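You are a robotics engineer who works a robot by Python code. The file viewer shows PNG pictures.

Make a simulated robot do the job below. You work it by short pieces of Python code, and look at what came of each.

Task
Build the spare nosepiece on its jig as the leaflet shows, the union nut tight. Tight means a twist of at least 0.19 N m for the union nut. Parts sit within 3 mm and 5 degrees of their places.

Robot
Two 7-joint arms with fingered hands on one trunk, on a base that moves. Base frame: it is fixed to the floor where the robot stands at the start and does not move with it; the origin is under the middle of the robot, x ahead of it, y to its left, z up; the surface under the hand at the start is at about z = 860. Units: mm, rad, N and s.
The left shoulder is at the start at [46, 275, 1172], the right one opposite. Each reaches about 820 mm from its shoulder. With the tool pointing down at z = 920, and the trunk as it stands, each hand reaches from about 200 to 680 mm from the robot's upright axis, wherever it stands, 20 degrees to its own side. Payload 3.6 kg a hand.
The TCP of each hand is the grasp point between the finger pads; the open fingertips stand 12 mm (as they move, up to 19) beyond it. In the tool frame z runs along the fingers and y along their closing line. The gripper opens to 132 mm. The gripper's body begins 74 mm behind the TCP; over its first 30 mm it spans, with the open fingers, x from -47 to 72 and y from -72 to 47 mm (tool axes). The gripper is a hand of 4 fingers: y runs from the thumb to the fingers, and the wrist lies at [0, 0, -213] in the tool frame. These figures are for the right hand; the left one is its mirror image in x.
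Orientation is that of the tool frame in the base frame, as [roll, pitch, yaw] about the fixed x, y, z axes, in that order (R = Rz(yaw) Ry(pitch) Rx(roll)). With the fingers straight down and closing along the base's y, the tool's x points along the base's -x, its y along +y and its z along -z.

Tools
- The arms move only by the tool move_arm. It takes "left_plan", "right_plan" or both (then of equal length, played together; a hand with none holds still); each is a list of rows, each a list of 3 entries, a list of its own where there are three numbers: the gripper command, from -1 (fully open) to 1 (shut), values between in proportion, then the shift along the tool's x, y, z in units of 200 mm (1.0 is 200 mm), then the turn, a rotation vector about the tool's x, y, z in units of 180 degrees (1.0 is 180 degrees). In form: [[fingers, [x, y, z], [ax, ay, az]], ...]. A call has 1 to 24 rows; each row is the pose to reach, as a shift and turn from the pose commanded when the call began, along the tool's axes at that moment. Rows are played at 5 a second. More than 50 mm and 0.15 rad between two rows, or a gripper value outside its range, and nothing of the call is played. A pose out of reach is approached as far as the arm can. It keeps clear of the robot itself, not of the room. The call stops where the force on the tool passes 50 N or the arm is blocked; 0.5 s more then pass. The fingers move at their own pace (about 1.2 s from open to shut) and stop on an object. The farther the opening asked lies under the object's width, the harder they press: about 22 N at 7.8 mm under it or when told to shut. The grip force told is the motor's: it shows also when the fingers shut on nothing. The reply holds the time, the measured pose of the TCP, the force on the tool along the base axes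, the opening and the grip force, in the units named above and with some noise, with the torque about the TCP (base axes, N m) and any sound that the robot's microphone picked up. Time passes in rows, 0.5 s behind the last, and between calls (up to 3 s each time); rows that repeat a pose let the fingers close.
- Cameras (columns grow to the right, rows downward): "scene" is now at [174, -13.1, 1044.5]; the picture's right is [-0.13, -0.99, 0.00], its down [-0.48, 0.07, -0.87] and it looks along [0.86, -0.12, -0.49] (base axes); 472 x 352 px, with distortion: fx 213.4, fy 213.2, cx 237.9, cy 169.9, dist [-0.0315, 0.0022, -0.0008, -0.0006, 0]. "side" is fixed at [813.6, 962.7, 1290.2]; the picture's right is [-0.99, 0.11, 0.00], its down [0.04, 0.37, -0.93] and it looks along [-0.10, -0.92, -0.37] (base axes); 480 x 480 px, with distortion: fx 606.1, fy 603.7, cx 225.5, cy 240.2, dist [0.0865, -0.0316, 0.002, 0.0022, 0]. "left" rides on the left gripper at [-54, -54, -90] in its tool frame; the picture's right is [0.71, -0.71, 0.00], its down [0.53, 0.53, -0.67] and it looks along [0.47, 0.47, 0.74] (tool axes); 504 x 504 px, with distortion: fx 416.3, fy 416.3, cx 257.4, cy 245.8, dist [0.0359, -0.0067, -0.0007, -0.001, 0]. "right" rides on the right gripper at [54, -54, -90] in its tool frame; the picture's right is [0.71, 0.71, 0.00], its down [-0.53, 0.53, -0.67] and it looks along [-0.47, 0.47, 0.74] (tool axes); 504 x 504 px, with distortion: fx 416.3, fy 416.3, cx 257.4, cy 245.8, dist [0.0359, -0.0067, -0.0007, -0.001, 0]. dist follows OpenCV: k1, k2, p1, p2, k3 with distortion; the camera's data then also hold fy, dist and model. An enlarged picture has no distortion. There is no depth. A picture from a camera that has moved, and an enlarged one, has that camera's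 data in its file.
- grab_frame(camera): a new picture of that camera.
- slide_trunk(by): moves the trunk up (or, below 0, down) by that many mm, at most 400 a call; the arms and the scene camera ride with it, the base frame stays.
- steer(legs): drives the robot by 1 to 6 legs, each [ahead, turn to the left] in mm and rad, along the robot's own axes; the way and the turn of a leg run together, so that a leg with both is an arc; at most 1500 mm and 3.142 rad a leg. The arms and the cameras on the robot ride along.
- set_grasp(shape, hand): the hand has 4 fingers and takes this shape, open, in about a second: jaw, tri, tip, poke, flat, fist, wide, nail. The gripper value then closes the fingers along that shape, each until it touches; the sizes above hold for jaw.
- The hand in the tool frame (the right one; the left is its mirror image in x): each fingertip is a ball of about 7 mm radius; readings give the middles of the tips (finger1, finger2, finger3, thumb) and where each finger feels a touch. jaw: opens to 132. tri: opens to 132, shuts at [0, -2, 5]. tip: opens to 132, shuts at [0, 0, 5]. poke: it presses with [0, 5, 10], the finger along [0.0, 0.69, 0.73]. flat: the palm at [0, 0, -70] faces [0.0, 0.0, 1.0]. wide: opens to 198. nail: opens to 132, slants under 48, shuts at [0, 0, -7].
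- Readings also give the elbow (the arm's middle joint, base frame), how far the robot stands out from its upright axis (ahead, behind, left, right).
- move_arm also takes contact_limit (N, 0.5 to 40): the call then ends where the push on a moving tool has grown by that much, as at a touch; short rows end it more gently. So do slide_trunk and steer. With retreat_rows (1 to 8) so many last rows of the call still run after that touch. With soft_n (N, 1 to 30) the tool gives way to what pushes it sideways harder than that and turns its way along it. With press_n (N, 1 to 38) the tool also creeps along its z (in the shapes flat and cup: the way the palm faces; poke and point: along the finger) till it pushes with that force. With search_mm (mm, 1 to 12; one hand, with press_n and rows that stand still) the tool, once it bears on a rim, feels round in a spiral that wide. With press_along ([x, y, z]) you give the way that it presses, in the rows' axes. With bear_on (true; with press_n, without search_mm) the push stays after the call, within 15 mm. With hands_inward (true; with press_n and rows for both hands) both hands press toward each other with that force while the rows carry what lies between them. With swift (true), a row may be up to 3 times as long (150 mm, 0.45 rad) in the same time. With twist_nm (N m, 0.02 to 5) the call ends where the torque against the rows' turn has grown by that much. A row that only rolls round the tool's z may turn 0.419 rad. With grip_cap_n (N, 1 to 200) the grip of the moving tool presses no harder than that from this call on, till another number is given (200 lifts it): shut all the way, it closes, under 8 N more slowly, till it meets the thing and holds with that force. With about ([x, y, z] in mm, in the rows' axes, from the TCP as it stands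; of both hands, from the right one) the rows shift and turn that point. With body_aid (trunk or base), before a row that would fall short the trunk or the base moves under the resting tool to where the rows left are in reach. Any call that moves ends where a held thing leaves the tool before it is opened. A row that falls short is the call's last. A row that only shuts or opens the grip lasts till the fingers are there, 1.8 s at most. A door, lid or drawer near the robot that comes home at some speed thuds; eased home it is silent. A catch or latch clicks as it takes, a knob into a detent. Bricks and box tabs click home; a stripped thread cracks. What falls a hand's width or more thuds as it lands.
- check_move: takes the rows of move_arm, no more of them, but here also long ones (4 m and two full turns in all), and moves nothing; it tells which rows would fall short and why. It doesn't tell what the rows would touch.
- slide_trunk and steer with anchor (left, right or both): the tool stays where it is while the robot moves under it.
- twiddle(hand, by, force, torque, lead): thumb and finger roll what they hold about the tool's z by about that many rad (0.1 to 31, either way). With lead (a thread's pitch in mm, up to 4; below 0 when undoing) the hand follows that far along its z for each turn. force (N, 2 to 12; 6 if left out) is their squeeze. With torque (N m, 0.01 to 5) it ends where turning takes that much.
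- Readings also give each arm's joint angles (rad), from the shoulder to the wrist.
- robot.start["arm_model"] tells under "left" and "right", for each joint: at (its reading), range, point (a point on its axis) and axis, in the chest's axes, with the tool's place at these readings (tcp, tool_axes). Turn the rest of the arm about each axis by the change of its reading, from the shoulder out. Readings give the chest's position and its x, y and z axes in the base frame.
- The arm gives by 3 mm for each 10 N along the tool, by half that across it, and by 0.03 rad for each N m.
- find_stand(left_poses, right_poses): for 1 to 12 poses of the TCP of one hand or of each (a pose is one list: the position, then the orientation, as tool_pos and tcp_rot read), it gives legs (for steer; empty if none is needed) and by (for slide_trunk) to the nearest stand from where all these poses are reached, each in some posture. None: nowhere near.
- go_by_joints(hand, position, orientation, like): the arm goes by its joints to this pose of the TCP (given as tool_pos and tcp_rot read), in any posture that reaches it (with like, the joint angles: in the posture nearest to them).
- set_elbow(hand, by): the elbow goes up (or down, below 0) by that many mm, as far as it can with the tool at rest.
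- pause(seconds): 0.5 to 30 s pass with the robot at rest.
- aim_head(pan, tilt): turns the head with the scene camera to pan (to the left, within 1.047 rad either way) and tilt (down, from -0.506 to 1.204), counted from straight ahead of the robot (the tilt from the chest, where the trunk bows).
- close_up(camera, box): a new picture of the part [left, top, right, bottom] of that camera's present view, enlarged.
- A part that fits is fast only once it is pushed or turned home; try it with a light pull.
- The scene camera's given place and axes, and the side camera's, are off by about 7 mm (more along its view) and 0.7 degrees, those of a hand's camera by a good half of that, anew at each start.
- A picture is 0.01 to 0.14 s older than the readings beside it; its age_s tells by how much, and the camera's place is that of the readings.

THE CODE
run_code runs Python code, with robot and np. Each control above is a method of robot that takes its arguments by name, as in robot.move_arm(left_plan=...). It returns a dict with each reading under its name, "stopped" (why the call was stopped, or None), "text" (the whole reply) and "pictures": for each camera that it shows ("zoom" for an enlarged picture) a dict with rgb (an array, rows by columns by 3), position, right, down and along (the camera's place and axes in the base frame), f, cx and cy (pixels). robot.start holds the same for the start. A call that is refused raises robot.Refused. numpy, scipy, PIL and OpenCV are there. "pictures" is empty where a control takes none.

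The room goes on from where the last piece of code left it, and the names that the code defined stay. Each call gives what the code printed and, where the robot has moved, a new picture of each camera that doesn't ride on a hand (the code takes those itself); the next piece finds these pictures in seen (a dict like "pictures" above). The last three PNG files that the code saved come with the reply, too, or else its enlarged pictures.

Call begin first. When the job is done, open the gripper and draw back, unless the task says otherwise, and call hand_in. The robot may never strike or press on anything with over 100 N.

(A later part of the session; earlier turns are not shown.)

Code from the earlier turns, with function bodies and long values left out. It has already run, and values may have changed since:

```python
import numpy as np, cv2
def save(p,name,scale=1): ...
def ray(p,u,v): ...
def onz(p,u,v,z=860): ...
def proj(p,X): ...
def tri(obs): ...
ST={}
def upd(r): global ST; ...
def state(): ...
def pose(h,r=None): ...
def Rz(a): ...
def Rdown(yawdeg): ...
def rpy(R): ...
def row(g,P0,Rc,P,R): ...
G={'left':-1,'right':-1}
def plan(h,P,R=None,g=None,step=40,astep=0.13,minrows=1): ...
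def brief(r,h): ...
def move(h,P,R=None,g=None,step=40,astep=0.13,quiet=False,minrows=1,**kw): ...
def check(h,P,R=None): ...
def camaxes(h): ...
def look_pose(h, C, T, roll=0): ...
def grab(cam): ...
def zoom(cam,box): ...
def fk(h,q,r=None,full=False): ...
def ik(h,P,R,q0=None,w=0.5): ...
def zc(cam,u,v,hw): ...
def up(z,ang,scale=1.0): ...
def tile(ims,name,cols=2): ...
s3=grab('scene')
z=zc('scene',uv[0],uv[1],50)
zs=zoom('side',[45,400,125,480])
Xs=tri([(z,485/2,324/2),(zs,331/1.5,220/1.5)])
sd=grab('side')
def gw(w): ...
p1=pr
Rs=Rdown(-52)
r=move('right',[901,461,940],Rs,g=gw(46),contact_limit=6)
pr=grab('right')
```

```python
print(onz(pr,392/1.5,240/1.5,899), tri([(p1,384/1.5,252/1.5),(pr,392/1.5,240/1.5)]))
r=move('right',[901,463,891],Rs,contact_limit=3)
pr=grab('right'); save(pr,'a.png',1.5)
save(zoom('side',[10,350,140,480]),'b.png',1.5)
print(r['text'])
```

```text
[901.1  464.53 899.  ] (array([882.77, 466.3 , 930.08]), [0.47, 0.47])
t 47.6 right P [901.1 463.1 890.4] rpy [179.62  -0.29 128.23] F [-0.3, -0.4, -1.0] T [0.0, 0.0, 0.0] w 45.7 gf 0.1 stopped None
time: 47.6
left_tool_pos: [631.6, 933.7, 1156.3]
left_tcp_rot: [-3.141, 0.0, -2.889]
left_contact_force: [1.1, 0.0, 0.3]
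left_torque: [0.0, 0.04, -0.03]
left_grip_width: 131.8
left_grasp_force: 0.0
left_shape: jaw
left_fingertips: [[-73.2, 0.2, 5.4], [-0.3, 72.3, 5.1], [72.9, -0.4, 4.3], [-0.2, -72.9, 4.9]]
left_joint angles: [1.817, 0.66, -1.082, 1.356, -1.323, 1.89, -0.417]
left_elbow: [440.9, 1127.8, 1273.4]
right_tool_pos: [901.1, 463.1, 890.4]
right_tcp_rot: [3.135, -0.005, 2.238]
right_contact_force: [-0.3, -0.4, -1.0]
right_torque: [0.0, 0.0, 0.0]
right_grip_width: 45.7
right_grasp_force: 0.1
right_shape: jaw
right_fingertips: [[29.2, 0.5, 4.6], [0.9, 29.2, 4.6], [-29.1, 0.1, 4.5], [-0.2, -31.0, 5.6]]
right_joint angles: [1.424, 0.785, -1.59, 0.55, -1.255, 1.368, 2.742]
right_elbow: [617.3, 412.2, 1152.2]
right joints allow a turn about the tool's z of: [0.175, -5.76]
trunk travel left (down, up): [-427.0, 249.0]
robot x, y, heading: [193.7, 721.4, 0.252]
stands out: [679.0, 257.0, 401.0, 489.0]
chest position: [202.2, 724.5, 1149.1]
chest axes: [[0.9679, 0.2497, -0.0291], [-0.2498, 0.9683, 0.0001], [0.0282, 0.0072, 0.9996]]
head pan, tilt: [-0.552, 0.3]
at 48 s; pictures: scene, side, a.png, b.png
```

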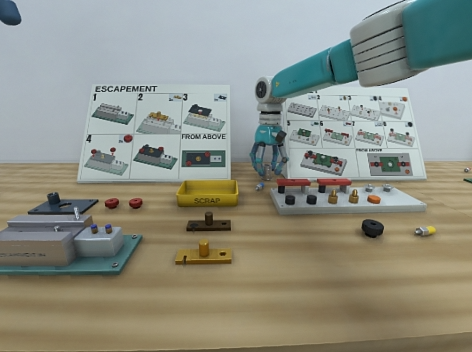

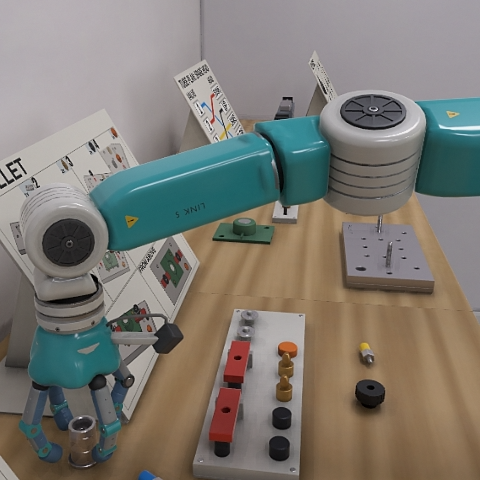

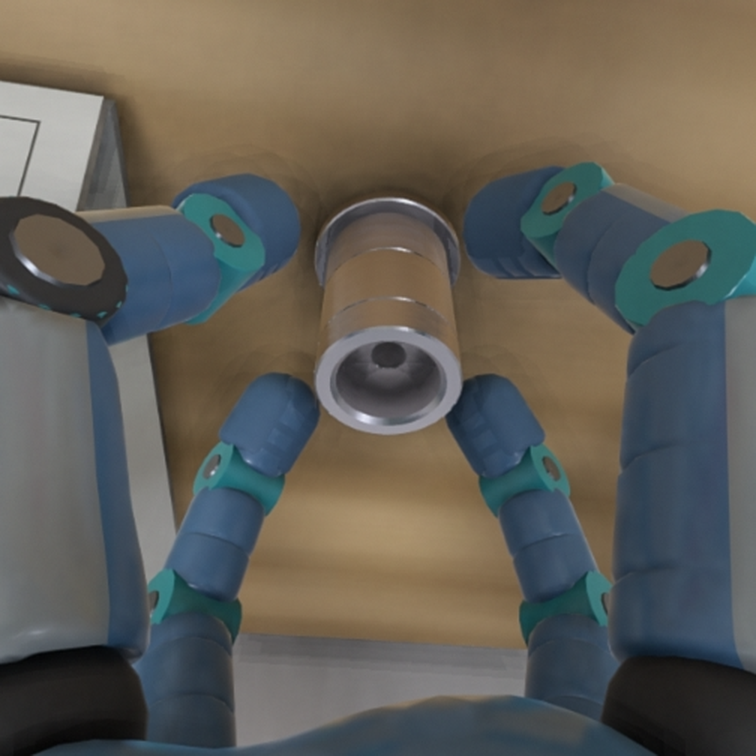

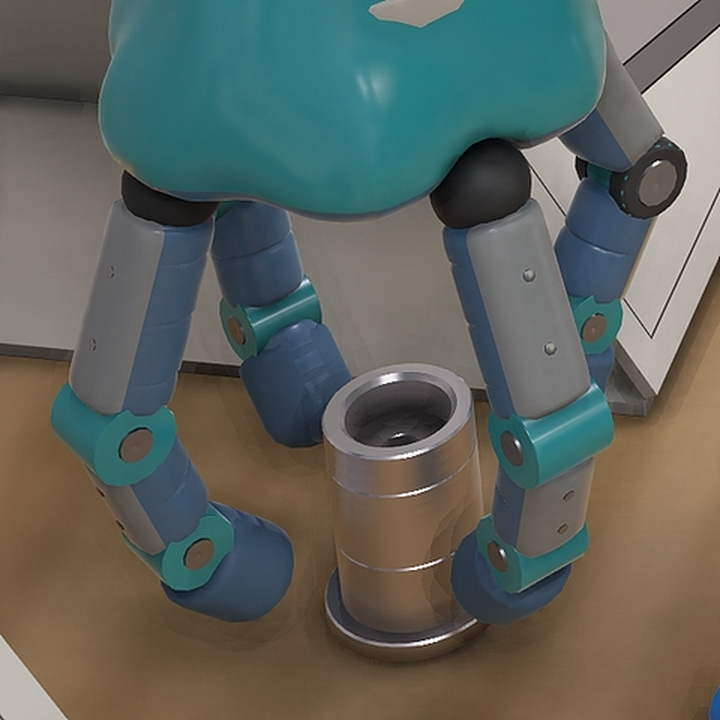

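```python
def grip(h,g,n=3,**kw):
    G[h]=g
    r=upd(robot.move_arm(**{h+'_plan':[[float(g),[0,0,0],[0,0,0]]]*n},**kw)); brief(r,h); return r
r=grip('right',1,grip_cap_n=10)
print(r['text'])
pa=grab('right')
r=move('right',[901,463,930],Rs,step=10)
pr=grab('right'); tile([pa['rgb'],pr['rgb']],'a.png')
save(zoom('side',[10,350,140,480]),'b.png',1.5)
```

```text
t 49.6 right P [901.8 462.  889. ] rpy [179.62  -0.17 128.23] F [0.5, 0.0, 0.1] T [0.01, 0.01, 0.01] w 21.1 gf 10.2 stopped None
time: 49.6
left_tool_pos: [631.6, 933.8, 1156.3]
left_tcp_rot: [-3.141, 0.0, -2.889]
left_contact_force: [-1.0, -0.2, -1.8]
left_mean force: [0.08, 0.05, -0.08]
left_torque: [0.0, 0.01, 0.02]
left_grip_width: 131.8
left_grasp_force: 0.0
left_shape: jaw
left_fingertips: [[-73.2, 0.2, 5.4], [-0.3, 72.3, 5.1], [72.9, -0.4, 4.3], [-0.2, -72.9, 4.9]]
left_joint angles: [1.817, 0.66, -1.082, 1.356, -1.323, 1.89, -0.417]
left_elbow: [440.9, 1127.8, 1273.4]
right_tool_pos: [901.8, 462.0, 889.0]
right_tcp_rot: [3.135, -0.003, 2.238]
right_contact_force: [0.5, 0.0, 0.1]
right_mean force: [-0.21, -0.01, 0.13]
right_torque: [0.01, 0.01, 0.01]
right_grip_width: 21.1
right_grasp_force: 10.2
right_shape: jaw
right_fingertips: [[16.9, -0.3, 4.5], [0.2, 16.8, 5.2], [-16.4, -0.1, 5.5], [-0.4, -17.6, 5.1]]
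right_touch: [[13.4, -0.3, 5.7], [-0.4, 13.4, 4.6], [-11.7, -0.1, 5.2], [0.1, -13.0, 4.9]]
right_joint angles: [1.422, 0.789, -1.59, 0.553, -1.255, 1.367, 2.744]
right_elbow: [617.3, 412.2, 1152.2]
right joints allow a turn about the tool's z of: [0.175, -5.76]
trunk travel left (down, up): [-427.0, 249.0]
robot x, y, heading: [193.7, 721.4, 0.252]
stands out: [670.0, 250.0, 401.0, 490.0]
chest position: [202.2, 724.5, 1149.2]
chest axes: [[0.9679, 0.2498, -0.0291], [-0.2499, 0.9683, 0.0], [0.0282, 0.0072, 0.9996]]
head pan, tilt: [-0.552, 0.3]
t 51.0 right P [898.3 463.8 932.3] rpy [-179.97    0.06  128.11] F [-0.3, -1.1, -0.4] T [0.0, 0.0, -0.01] w 21.1 gf 9.5 stopped None
at 51 s; pictures: scene, side, a.png, b.png
```

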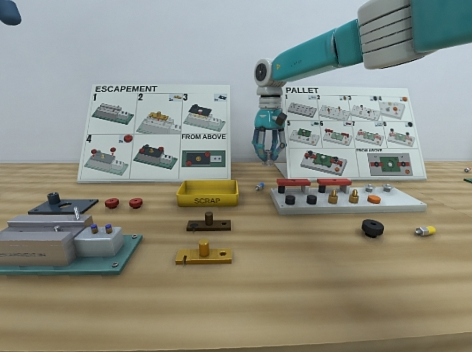

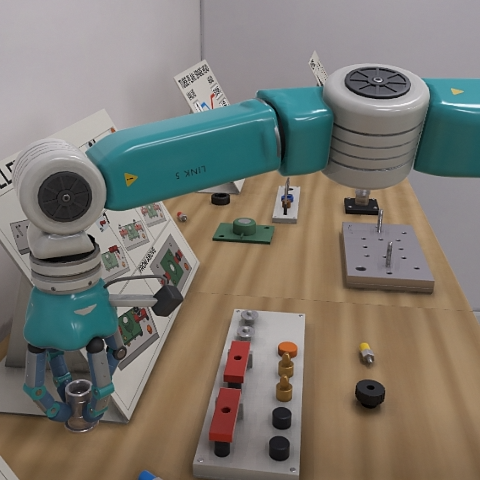

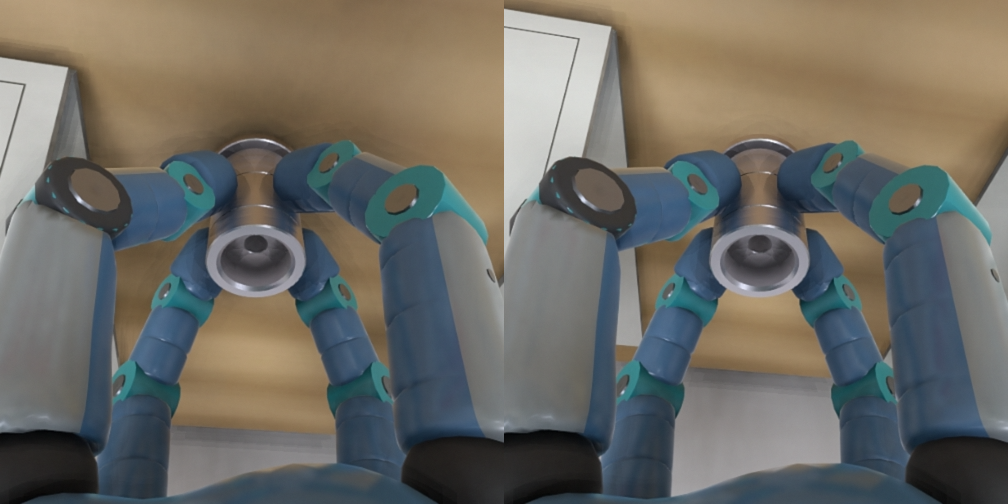

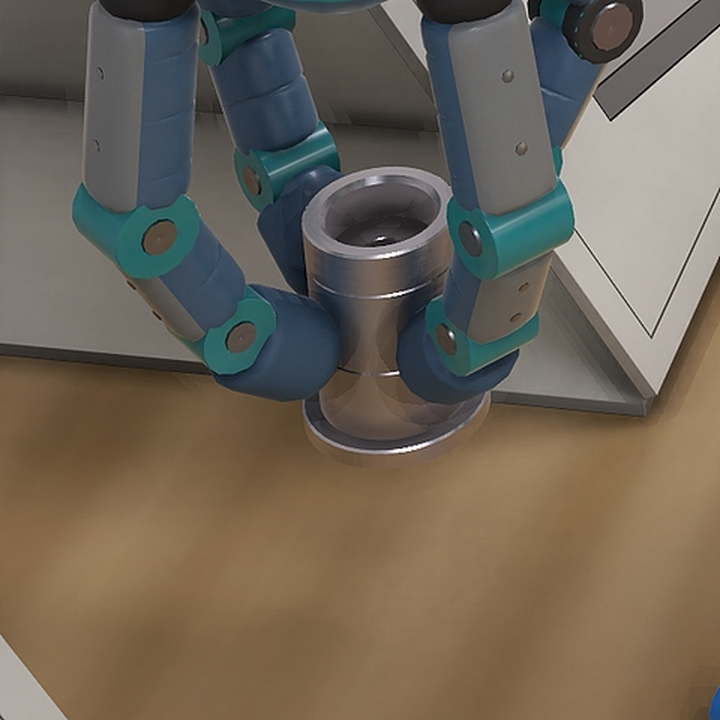

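```python
r=move('right',[860,475,990],Rs,step=25)
r=move('right',[740,500,1090],Rdown(-25),step=30)
r=move('right',[630,523,1170],Rdown(14),step=30)
r=upd(robot.steer(legs=[[0,1.10]]));print(r['stopped'],r['robot x, y, heading'],r['stands out'],r['right_grip_width'])
```

```text
t 52.0 right P [861.1 476.1 989.6] rpy [179.98   0.17 128.11] F [0.2, 0.5, -1.0] T [-0.03, 0.02, 0.02] w 21.1 gf 9.9 stopped None
t 53.6 right P [ 740.9  501.  1089.2] rpy [179.68   0.06 155.16] F [-0.4, 0.3, -0.2] T [0.01, -0.02, -0.01] w 21.6 gf 10.0 stopped None
t 55.3 right P [ 630.5  521.8 1171.4] rpy [-179.74   -0.11 -166.44] F [-0.5, -0.3, -0.3] T [-0.04, 0.01, 0.02] w 21.6 gf 9.9 stopped None
None [242.8, 709.7, 1.347] [554.0, 260.0, 402.0, 585.0] 21.5
at 59 s; pictures: scene, side
```

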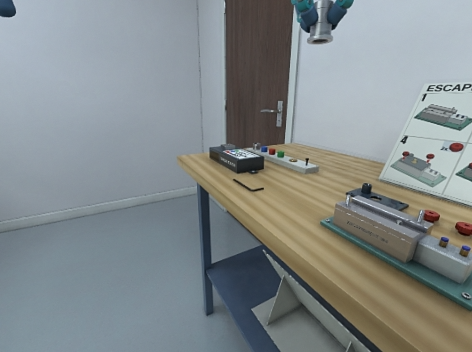

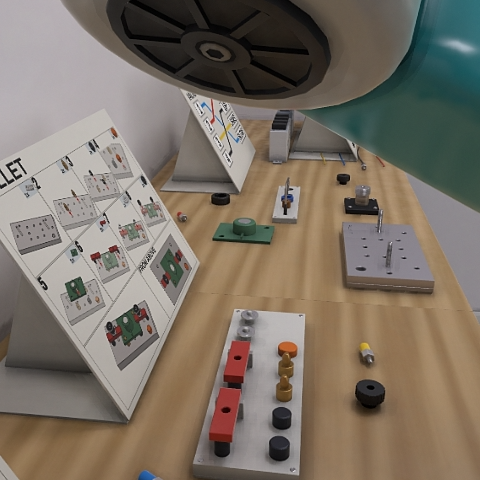

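```python
r=upd(robot.steer(legs=[[-760,-0.05]]));print(r['stopped'],r['robot x, y, heading'],r['stands out'],r['right_grip_width'])
xy=r['robot x, y, heading']; print('n',xy[0]*.963-xy[1]*.268)
if not r['stopped'] and xy[0]*.963-xy[1]*.268<85:
    r=upd(robot.steer(legs=[[0,0.14-xy[2]]]));print(r['stopped'],r['robot x, y, heading'],r['stands out'],r['right_grip_width'])
r=upd(robot.aim_head(pan=-0.75,tilt=0.4)); brief(r,'right')
```

```text
None [53.6, -24.6, 1.289] [555.0, 261.0, 402.0, 585.0] 21.0
n 58.209599999999995
None [48.8, 25.2, 0.138] [555.0, 260.0, 400.0, 586.0] 21.1
t 68.9 right P [ 458.7 -222.9 1170.3] rpy [-179.79   -0.29 -172.86] F [0.5, -0.3, -0.9] T [0.01, -0.03, 0.01] w 21.1 gf 10.0 stopped None
at 69 s; pictures: scene, side
```

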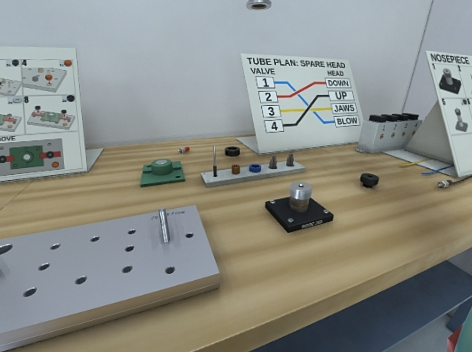

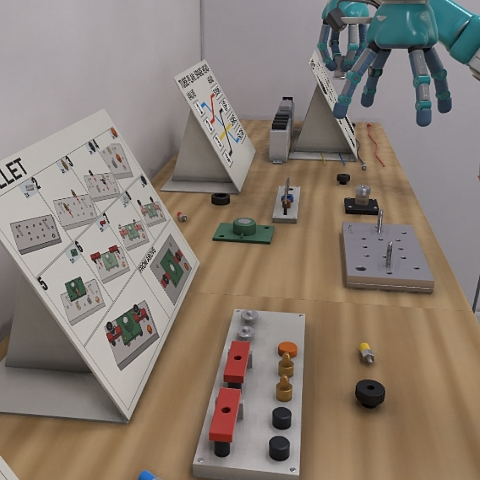

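```python
def projN(p,X):
    X=np.asarray(X,float)-p['position']
    c=np.stack([X@p['right'],X@p['down'],X@p['along']],-1)
    x,y=c[...,0]/c[...,2],c[...,1]/c[...,2]
    if 'dist' in p:
        k1,k2,p1,p2,k3=p['dist']; r2=x*x+y*y
        f=1+k1*r2+k2*r2*r2+k3*r2**3
        x,y=x*f+2*p1*x*y+p2*(r2+2*x*x), y*f+p1*(r2+2*y*y)+2*p2*x*y
    return np.stack([p['f']*x+p['cx'],p.get('fy',p['f'])*y+p['cy']],-1)
def ortho(p,c,half,z,s,grid=None):
    # up = +x, left = +y
    n=int(2*half*s); a=(np.arange(n)+.5)/s-half
    X=np.zeros((n,n,3)); X[...,0]=c[0]-a[:,None]; X[...,1]=c[1]-a[None,:]; X[...,2]=z
    uv=projN(p,X).astype(np.float32)
    im=cv2.remap(p['rgb'],uv[...,0],uv[...,1],cv2.INTER_CUBIC)
    if grid:
        for x in np.arange(np.ceil((c[0]-half)/grid)*grid,c[0]+half,grid):
            v=int((c[0]+half-x)*s); cv2.line(im,(0,v),(n,v),(255,255,0),1); cv2.putText(im,'%g'%x,(2,v-2),0,.4,(255,0,0))
        for y in np.arange(np.ceil((c[1]-half)/grid)*grid,c[1]+half,grid):
            u=int((c[1]+half-y)*s); cv2.line(im,(u,0),(u,n),(255,255,0),1); cv2.putText(im,'%g'%y,(u+2,10),0,.4,(255,0,0))
    return im
z=zoom('scene',[130,110,410,290])
save(ortho(z,[500,-270],250,860,1.8,50),'a.png')
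for nm,P in dict(nut=[685,-330,868],nutup=[685,-330,960],jig=[385,-264,920],jigup=[385,-264,1080],pin=[555,-205,930],jaw=[505,-380,890]).items():
    q,e=ik('right',np.array(P),Rdown(10),w=2); print(nm,q,round(e,1))
```

```text
nut [ 1.4   0.98 -1.62  0.92 -1.28  1.27  1.7 ] 0.1
nutup [ 1.55  1.06 -1.6   0.96 -1.27  1.43  1.71] 0.1
jig [ 1.74  1.61 -1.94  2.46 -1.6   1.13  2.66] 0.4
jigup [ 1.91  1.74 -1.49  2.36 -1.09  1.56  2.52] 0.0
pin [ 1.58  1.19 -1.62  1.78 -1.4   1.27  2.4 ] 0.0
jaw [ 1.46  1.61 -1.76  1.88 -1.44  1.11  2.03] 0.0
at 69 s; pictures: a.png
```

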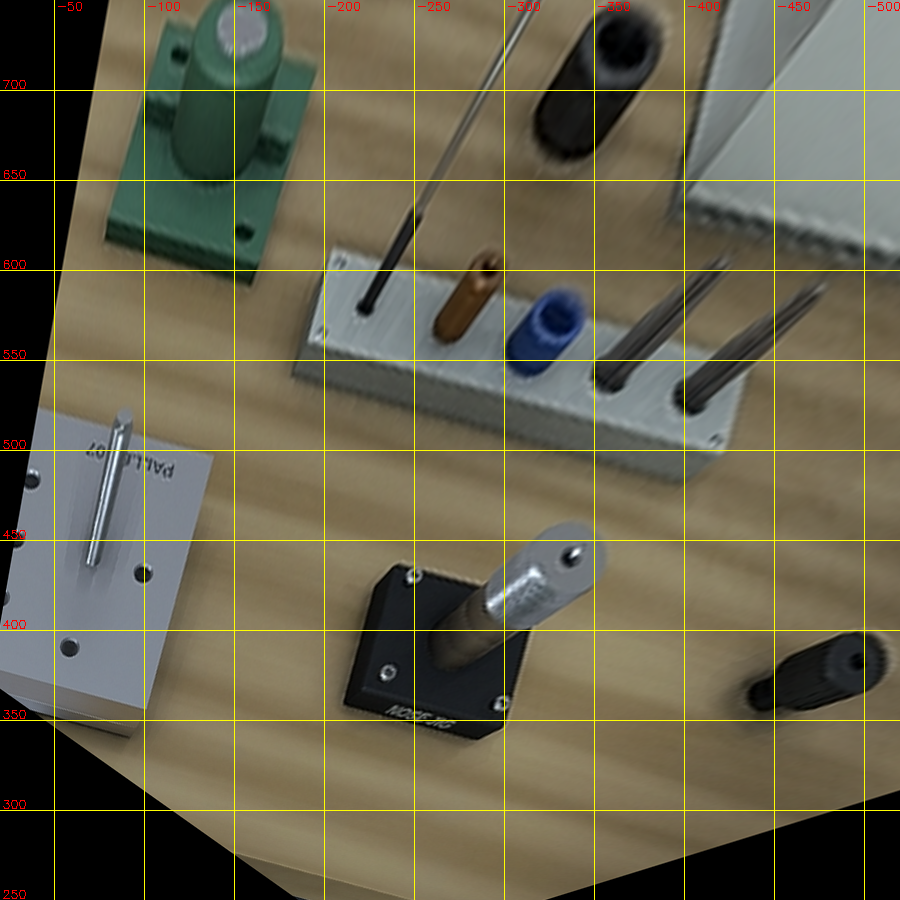

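```python
r=upd(robot.steer(legs=[[-35,0]]));print(r['stopped'],r['robot x, y, heading'])
r=move('right',[410,-365,1000],Rdown(15),step=30)
r=move('right',[410,-365,905],Rdown(15),step=25)
pr=grab('right'); save(pr,'a.png',1.5)
print(r['right_joint angles'])
```

```text
None [14.7, 21.6, 0.134]
t 72.5 right P [ 408.8 -367.   997.9] rpy [ 179.74   -0.06 -164.84] F [0.0, 0.3, 0.2] T [0.01, -0.01, 0.03] w 21.1 gf 9.4 stopped None
t 73.8 right P [ 409.5 -365.5  905.8] rpy [-179.74    0.11 -165.01] F [-0.2, -0.2, -1.1] T [-0.01, 0.02, 0.04] w 21.0 gf 10.3 stopped None
[1.487, 1.752, -1.751, 2.166, -1.513, 1.143, 2.11]
at 74 s; pictures: scene, side, a.png
```

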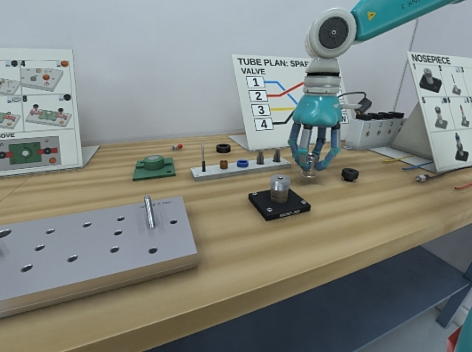

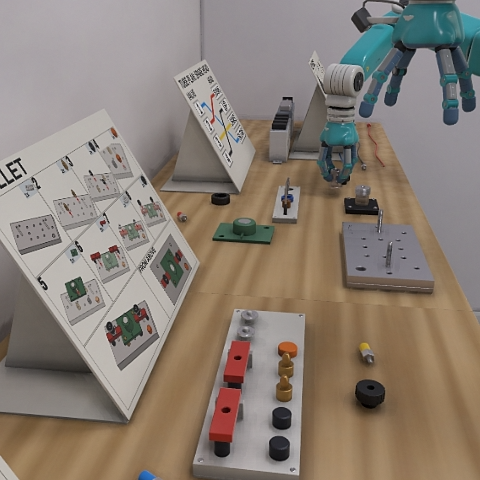

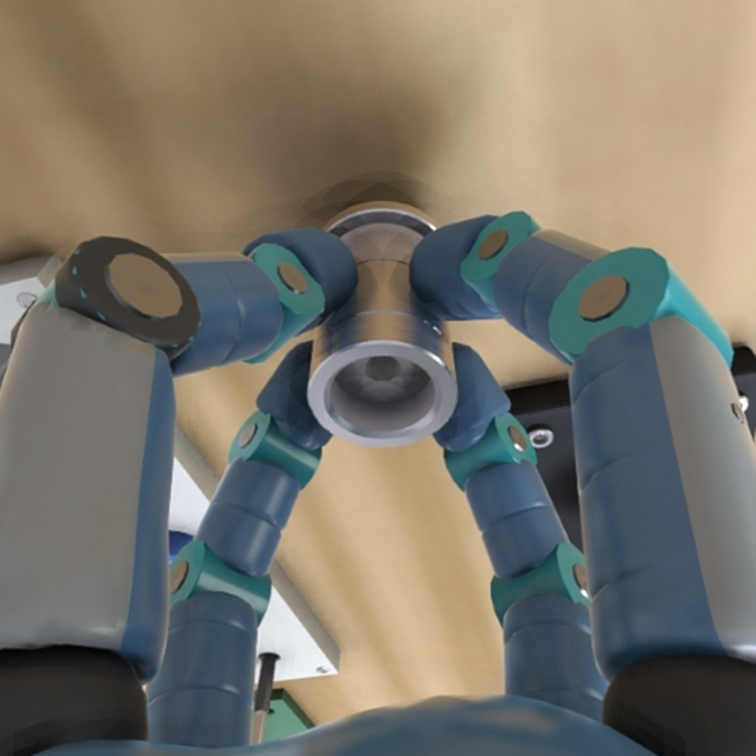

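```python
def rel(h,d,g=None,n=1,w=(0,0,0),quiet=False,**kw):
    # shift d in base axes from the commanded pose
    if g is not None: G[h]=g
    Rc=pose(h)[1]; d=Rc.T@np.array(d,float)/200; w=Rc.T@np.radians(np.array(w,float))/np.pi
    rows=[[float(G[h]),[float(x) for x in d*i/n],[float(x) for x in w*i/n]] for i in range(1,n+1)]
    r=upd(robot.move_arm(**{h+'_plan':rows},**kw))
    if not quiet or r['stopped']: brief(r,h)
    return r
zsl=zc('right',255,220,100); zsl_pose=pose('right')
r=rel('right',[0,0,-22],n=14,contact_limit=2.5)
r=state(); brief(r,'right'); print(r['right_mean force'])
save(zsl,'a.png',1.5)
```

```text
t 77.0 right P [ 411.2 -364.6  887.8] rpy [-179.74    0.11 -165.01] F [0.4, 0.8, 0.3] T [0.02, -0.01, 0.0] w 21.1 gf 10.0 stopped stopped in row 14 (right hand): the force on the tool changed by as much as was asked; the commanded pose now lies on the row's line, as far along as the tool got
t 77.5 right P [ 411.7 -364.6  887.6] rpy [-179.74    0.11 -165.01] F [-0.8, -0.4, 1.9] T [0.02, 0.02, 0.02] w 21.1 gf 9.9 stopped None
[0.02, -0.13, 1.37]
at 78 s; pictures: scene, side, a.png
```

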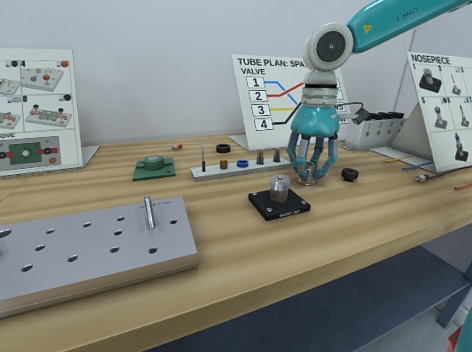

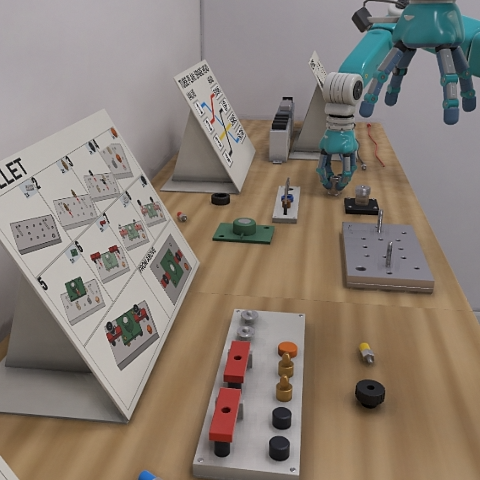

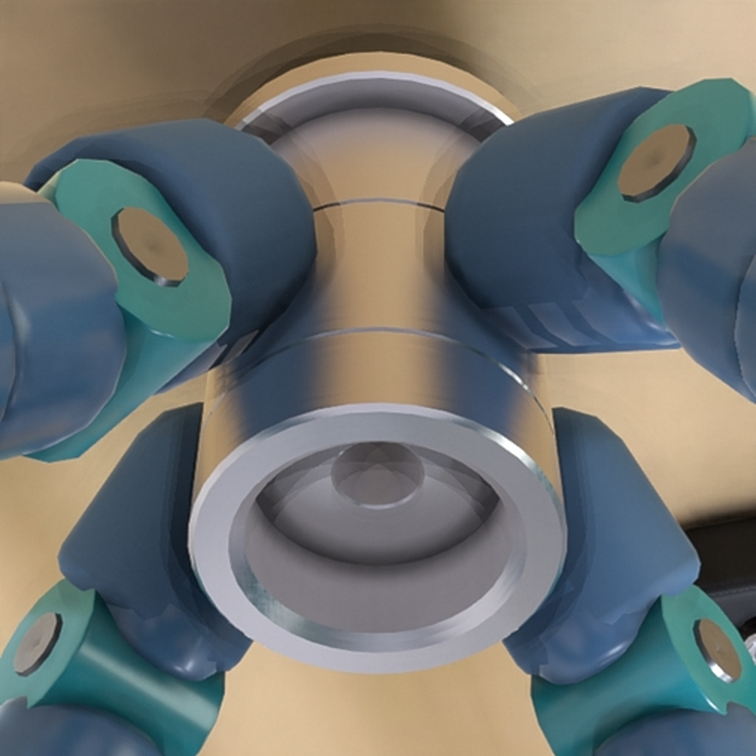

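```python
sleeve_xy=pose('right')[0][:2]
r=grip('right',gw(48))
r=rel('right',[0,0,70],n=5)
r=move('right',[385,-264,975],Rdown(15),g=gw(100))
print(r['right_joint angles'])
pr=grab('right'); save(pr,'a.png',1.5)
uv=proj(pr,[385,-264,900]); z=zc('right',uv[0],uv[1],60); save(z,'b.png',1.5)
print({k:v for k,v in z.items() if k!='rgb'})
```

```text
t 79.3 right P [ 410.9 -363.2  887. ] rpy [-179.74    0.11 -165.01] F [0.2, 0.3, 0.4] T [-0.01, 0.0, -0.02] w 47.8 gf 0.1 stopped None
t 80.7 right P [ 410.7 -364.5  959.7] rpy [-179.74    0.11 -165.01] F [-0.3, 0.5, 0.2] T [0.05, -0.01, 0.0] w 47.8 gf 0.1 stopped None
t 81.8 right P [ 385.  -263.8  973.7] rpy [-179.68    0.11 -165.01] F [0.1, 0.0, -0.4] T [-0.01, 0.0, 0.0] w 98.6 gf 0.0 stopped None
[1.667, 1.613, -1.613, 2.349, -1.395, 1.319, 2.468]
{'position': array([ 345.3, -329.6, 1065.1]), 'right': array([-0.86,  0.5 , -0.01]), 'down': array([0.37, 0.65, 0.67]), 'along': array([ 0.34,  0.57, -0.75]), 'f': 1752.0, 'cx': 257.7, 'cy': 782.1, 'age_s': 0.12}
at 82 s; pictures: scene, side, a.png, b.png
```

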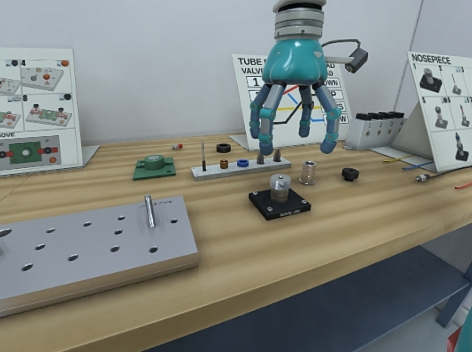

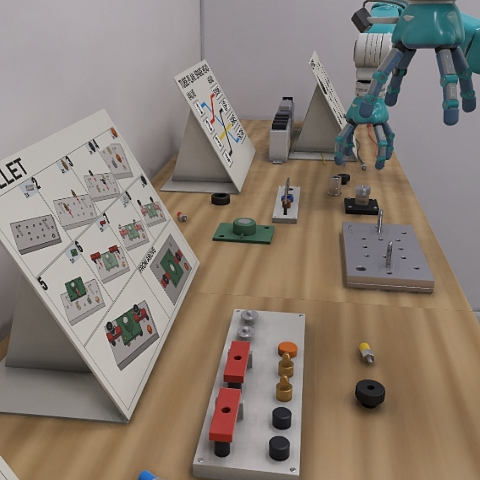

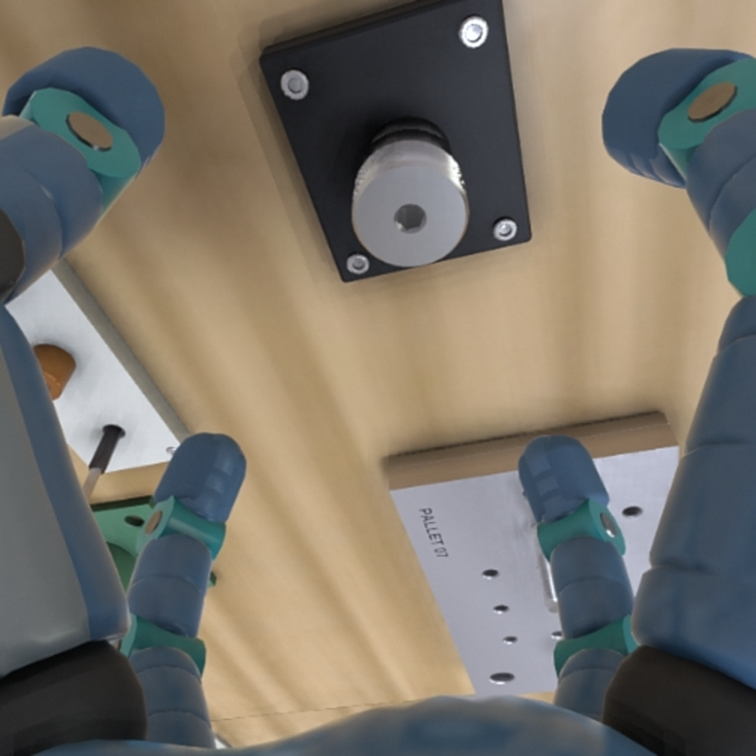

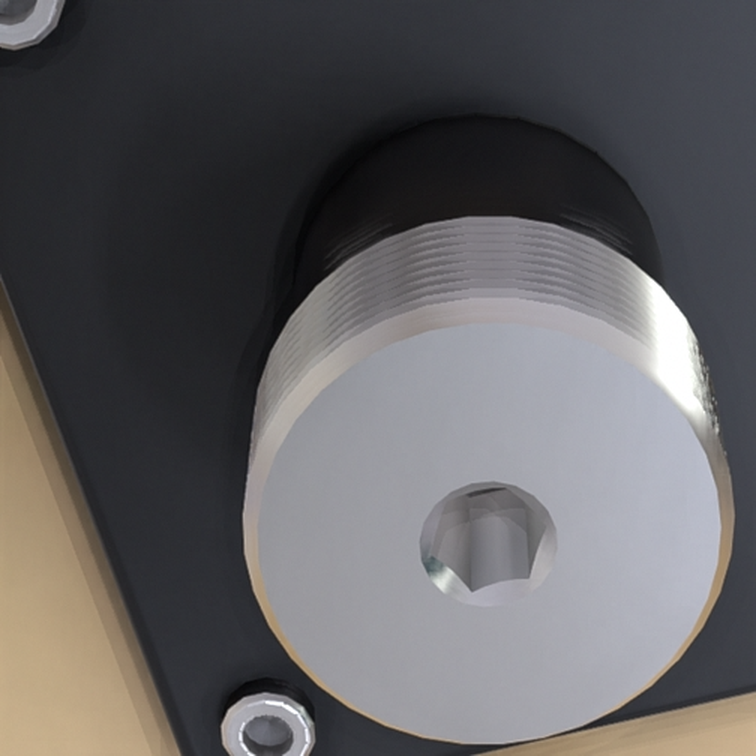

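```python
def snap(h,X,hw=45,full=False):
    # zoom on world point X with hand cam h (or fixed cam)
    p=grab(h); uv=proj(p,X)
    z=zc(h,uv[0],uv[1],hw)
    if full: return z,p
    return z
CAL=[]
J=np.array([385,-264,907.])
def calshot():
    r=state(); z,p=snap('right',J,60,True)
    P,R=pose('right')
    CAL.append(dict(z=z,p=p,P=P,R=R,q=r['right_joint angles']))
calshot()
for yaw,zz,dx,dy in ((15,940,0,0),(75,940,0,0),(135,940,0,0),(135,990,0,0),(195,940,0,0),(255,940,0,0),(255,990,10,10),(300,940,0,0)):
    r=move('right',[385+dx,-264+dy,zz],Rdown(yaw),g=gw(90),quiet=True); calshot(); print(yaw,CAL[-1]['P'],np.degrees(rpy(CAL[-1]['R'])),CAL[-1]['q'])
tile([c['z']['rgb'] for c in CAL],'a.png',3)
tile([c['p']['rgb'] for c in CAL],'b.png',3)
```

```text
15 [ 384.6 -264.   941.5] [ 179.74   -0.29 -165.07] [1.587, 1.581, -1.644, 2.347, -1.482, 1.248, 2.491]
75 [ 383.6 -264.8  939.6] [-179.97   -0.06 -105.31] [1.543, 1.576, -1.609, 2.351, -1.506, 1.255, 1.457]
135 [ 385.5 -263.7  940.1] [-179.85   -0.11  -44.63] [1.552, 1.58, -1.606, 2.347, -1.492, 1.258, 0.396]
135 [ 385.4 -263.9  988.7] [-179.91    0.    -44.92] [1.641, 1.63, -1.524, 2.34, -1.349, 1.37, 0.354]
195 [ 384.8 -263.2  940.9] [-179.85    0.29   15.01] [1.552, 1.583, -1.602, 2.347, -1.482, 1.262, -0.653]
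255 [ 384.9 -264.5  939.7] [179.68  -0.06  74.94] [1.515, 1.581, -1.569, 2.353, -1.504, 1.267, -1.689]
255 [ 394.4 -254.7  991.4] [-179.68   -0.17   75.  ] [1.606, 1.576, -1.485, 2.299, -1.351, 1.377, -1.723]
300 [ 386.9 -264.   939.2] [-179.97    0.4   119.75] [1.487, 1.574, -1.538, 2.347, -1.508, 1.281, -2.468]
at 99 s; pictures: scene, side, a.png, b.png
```

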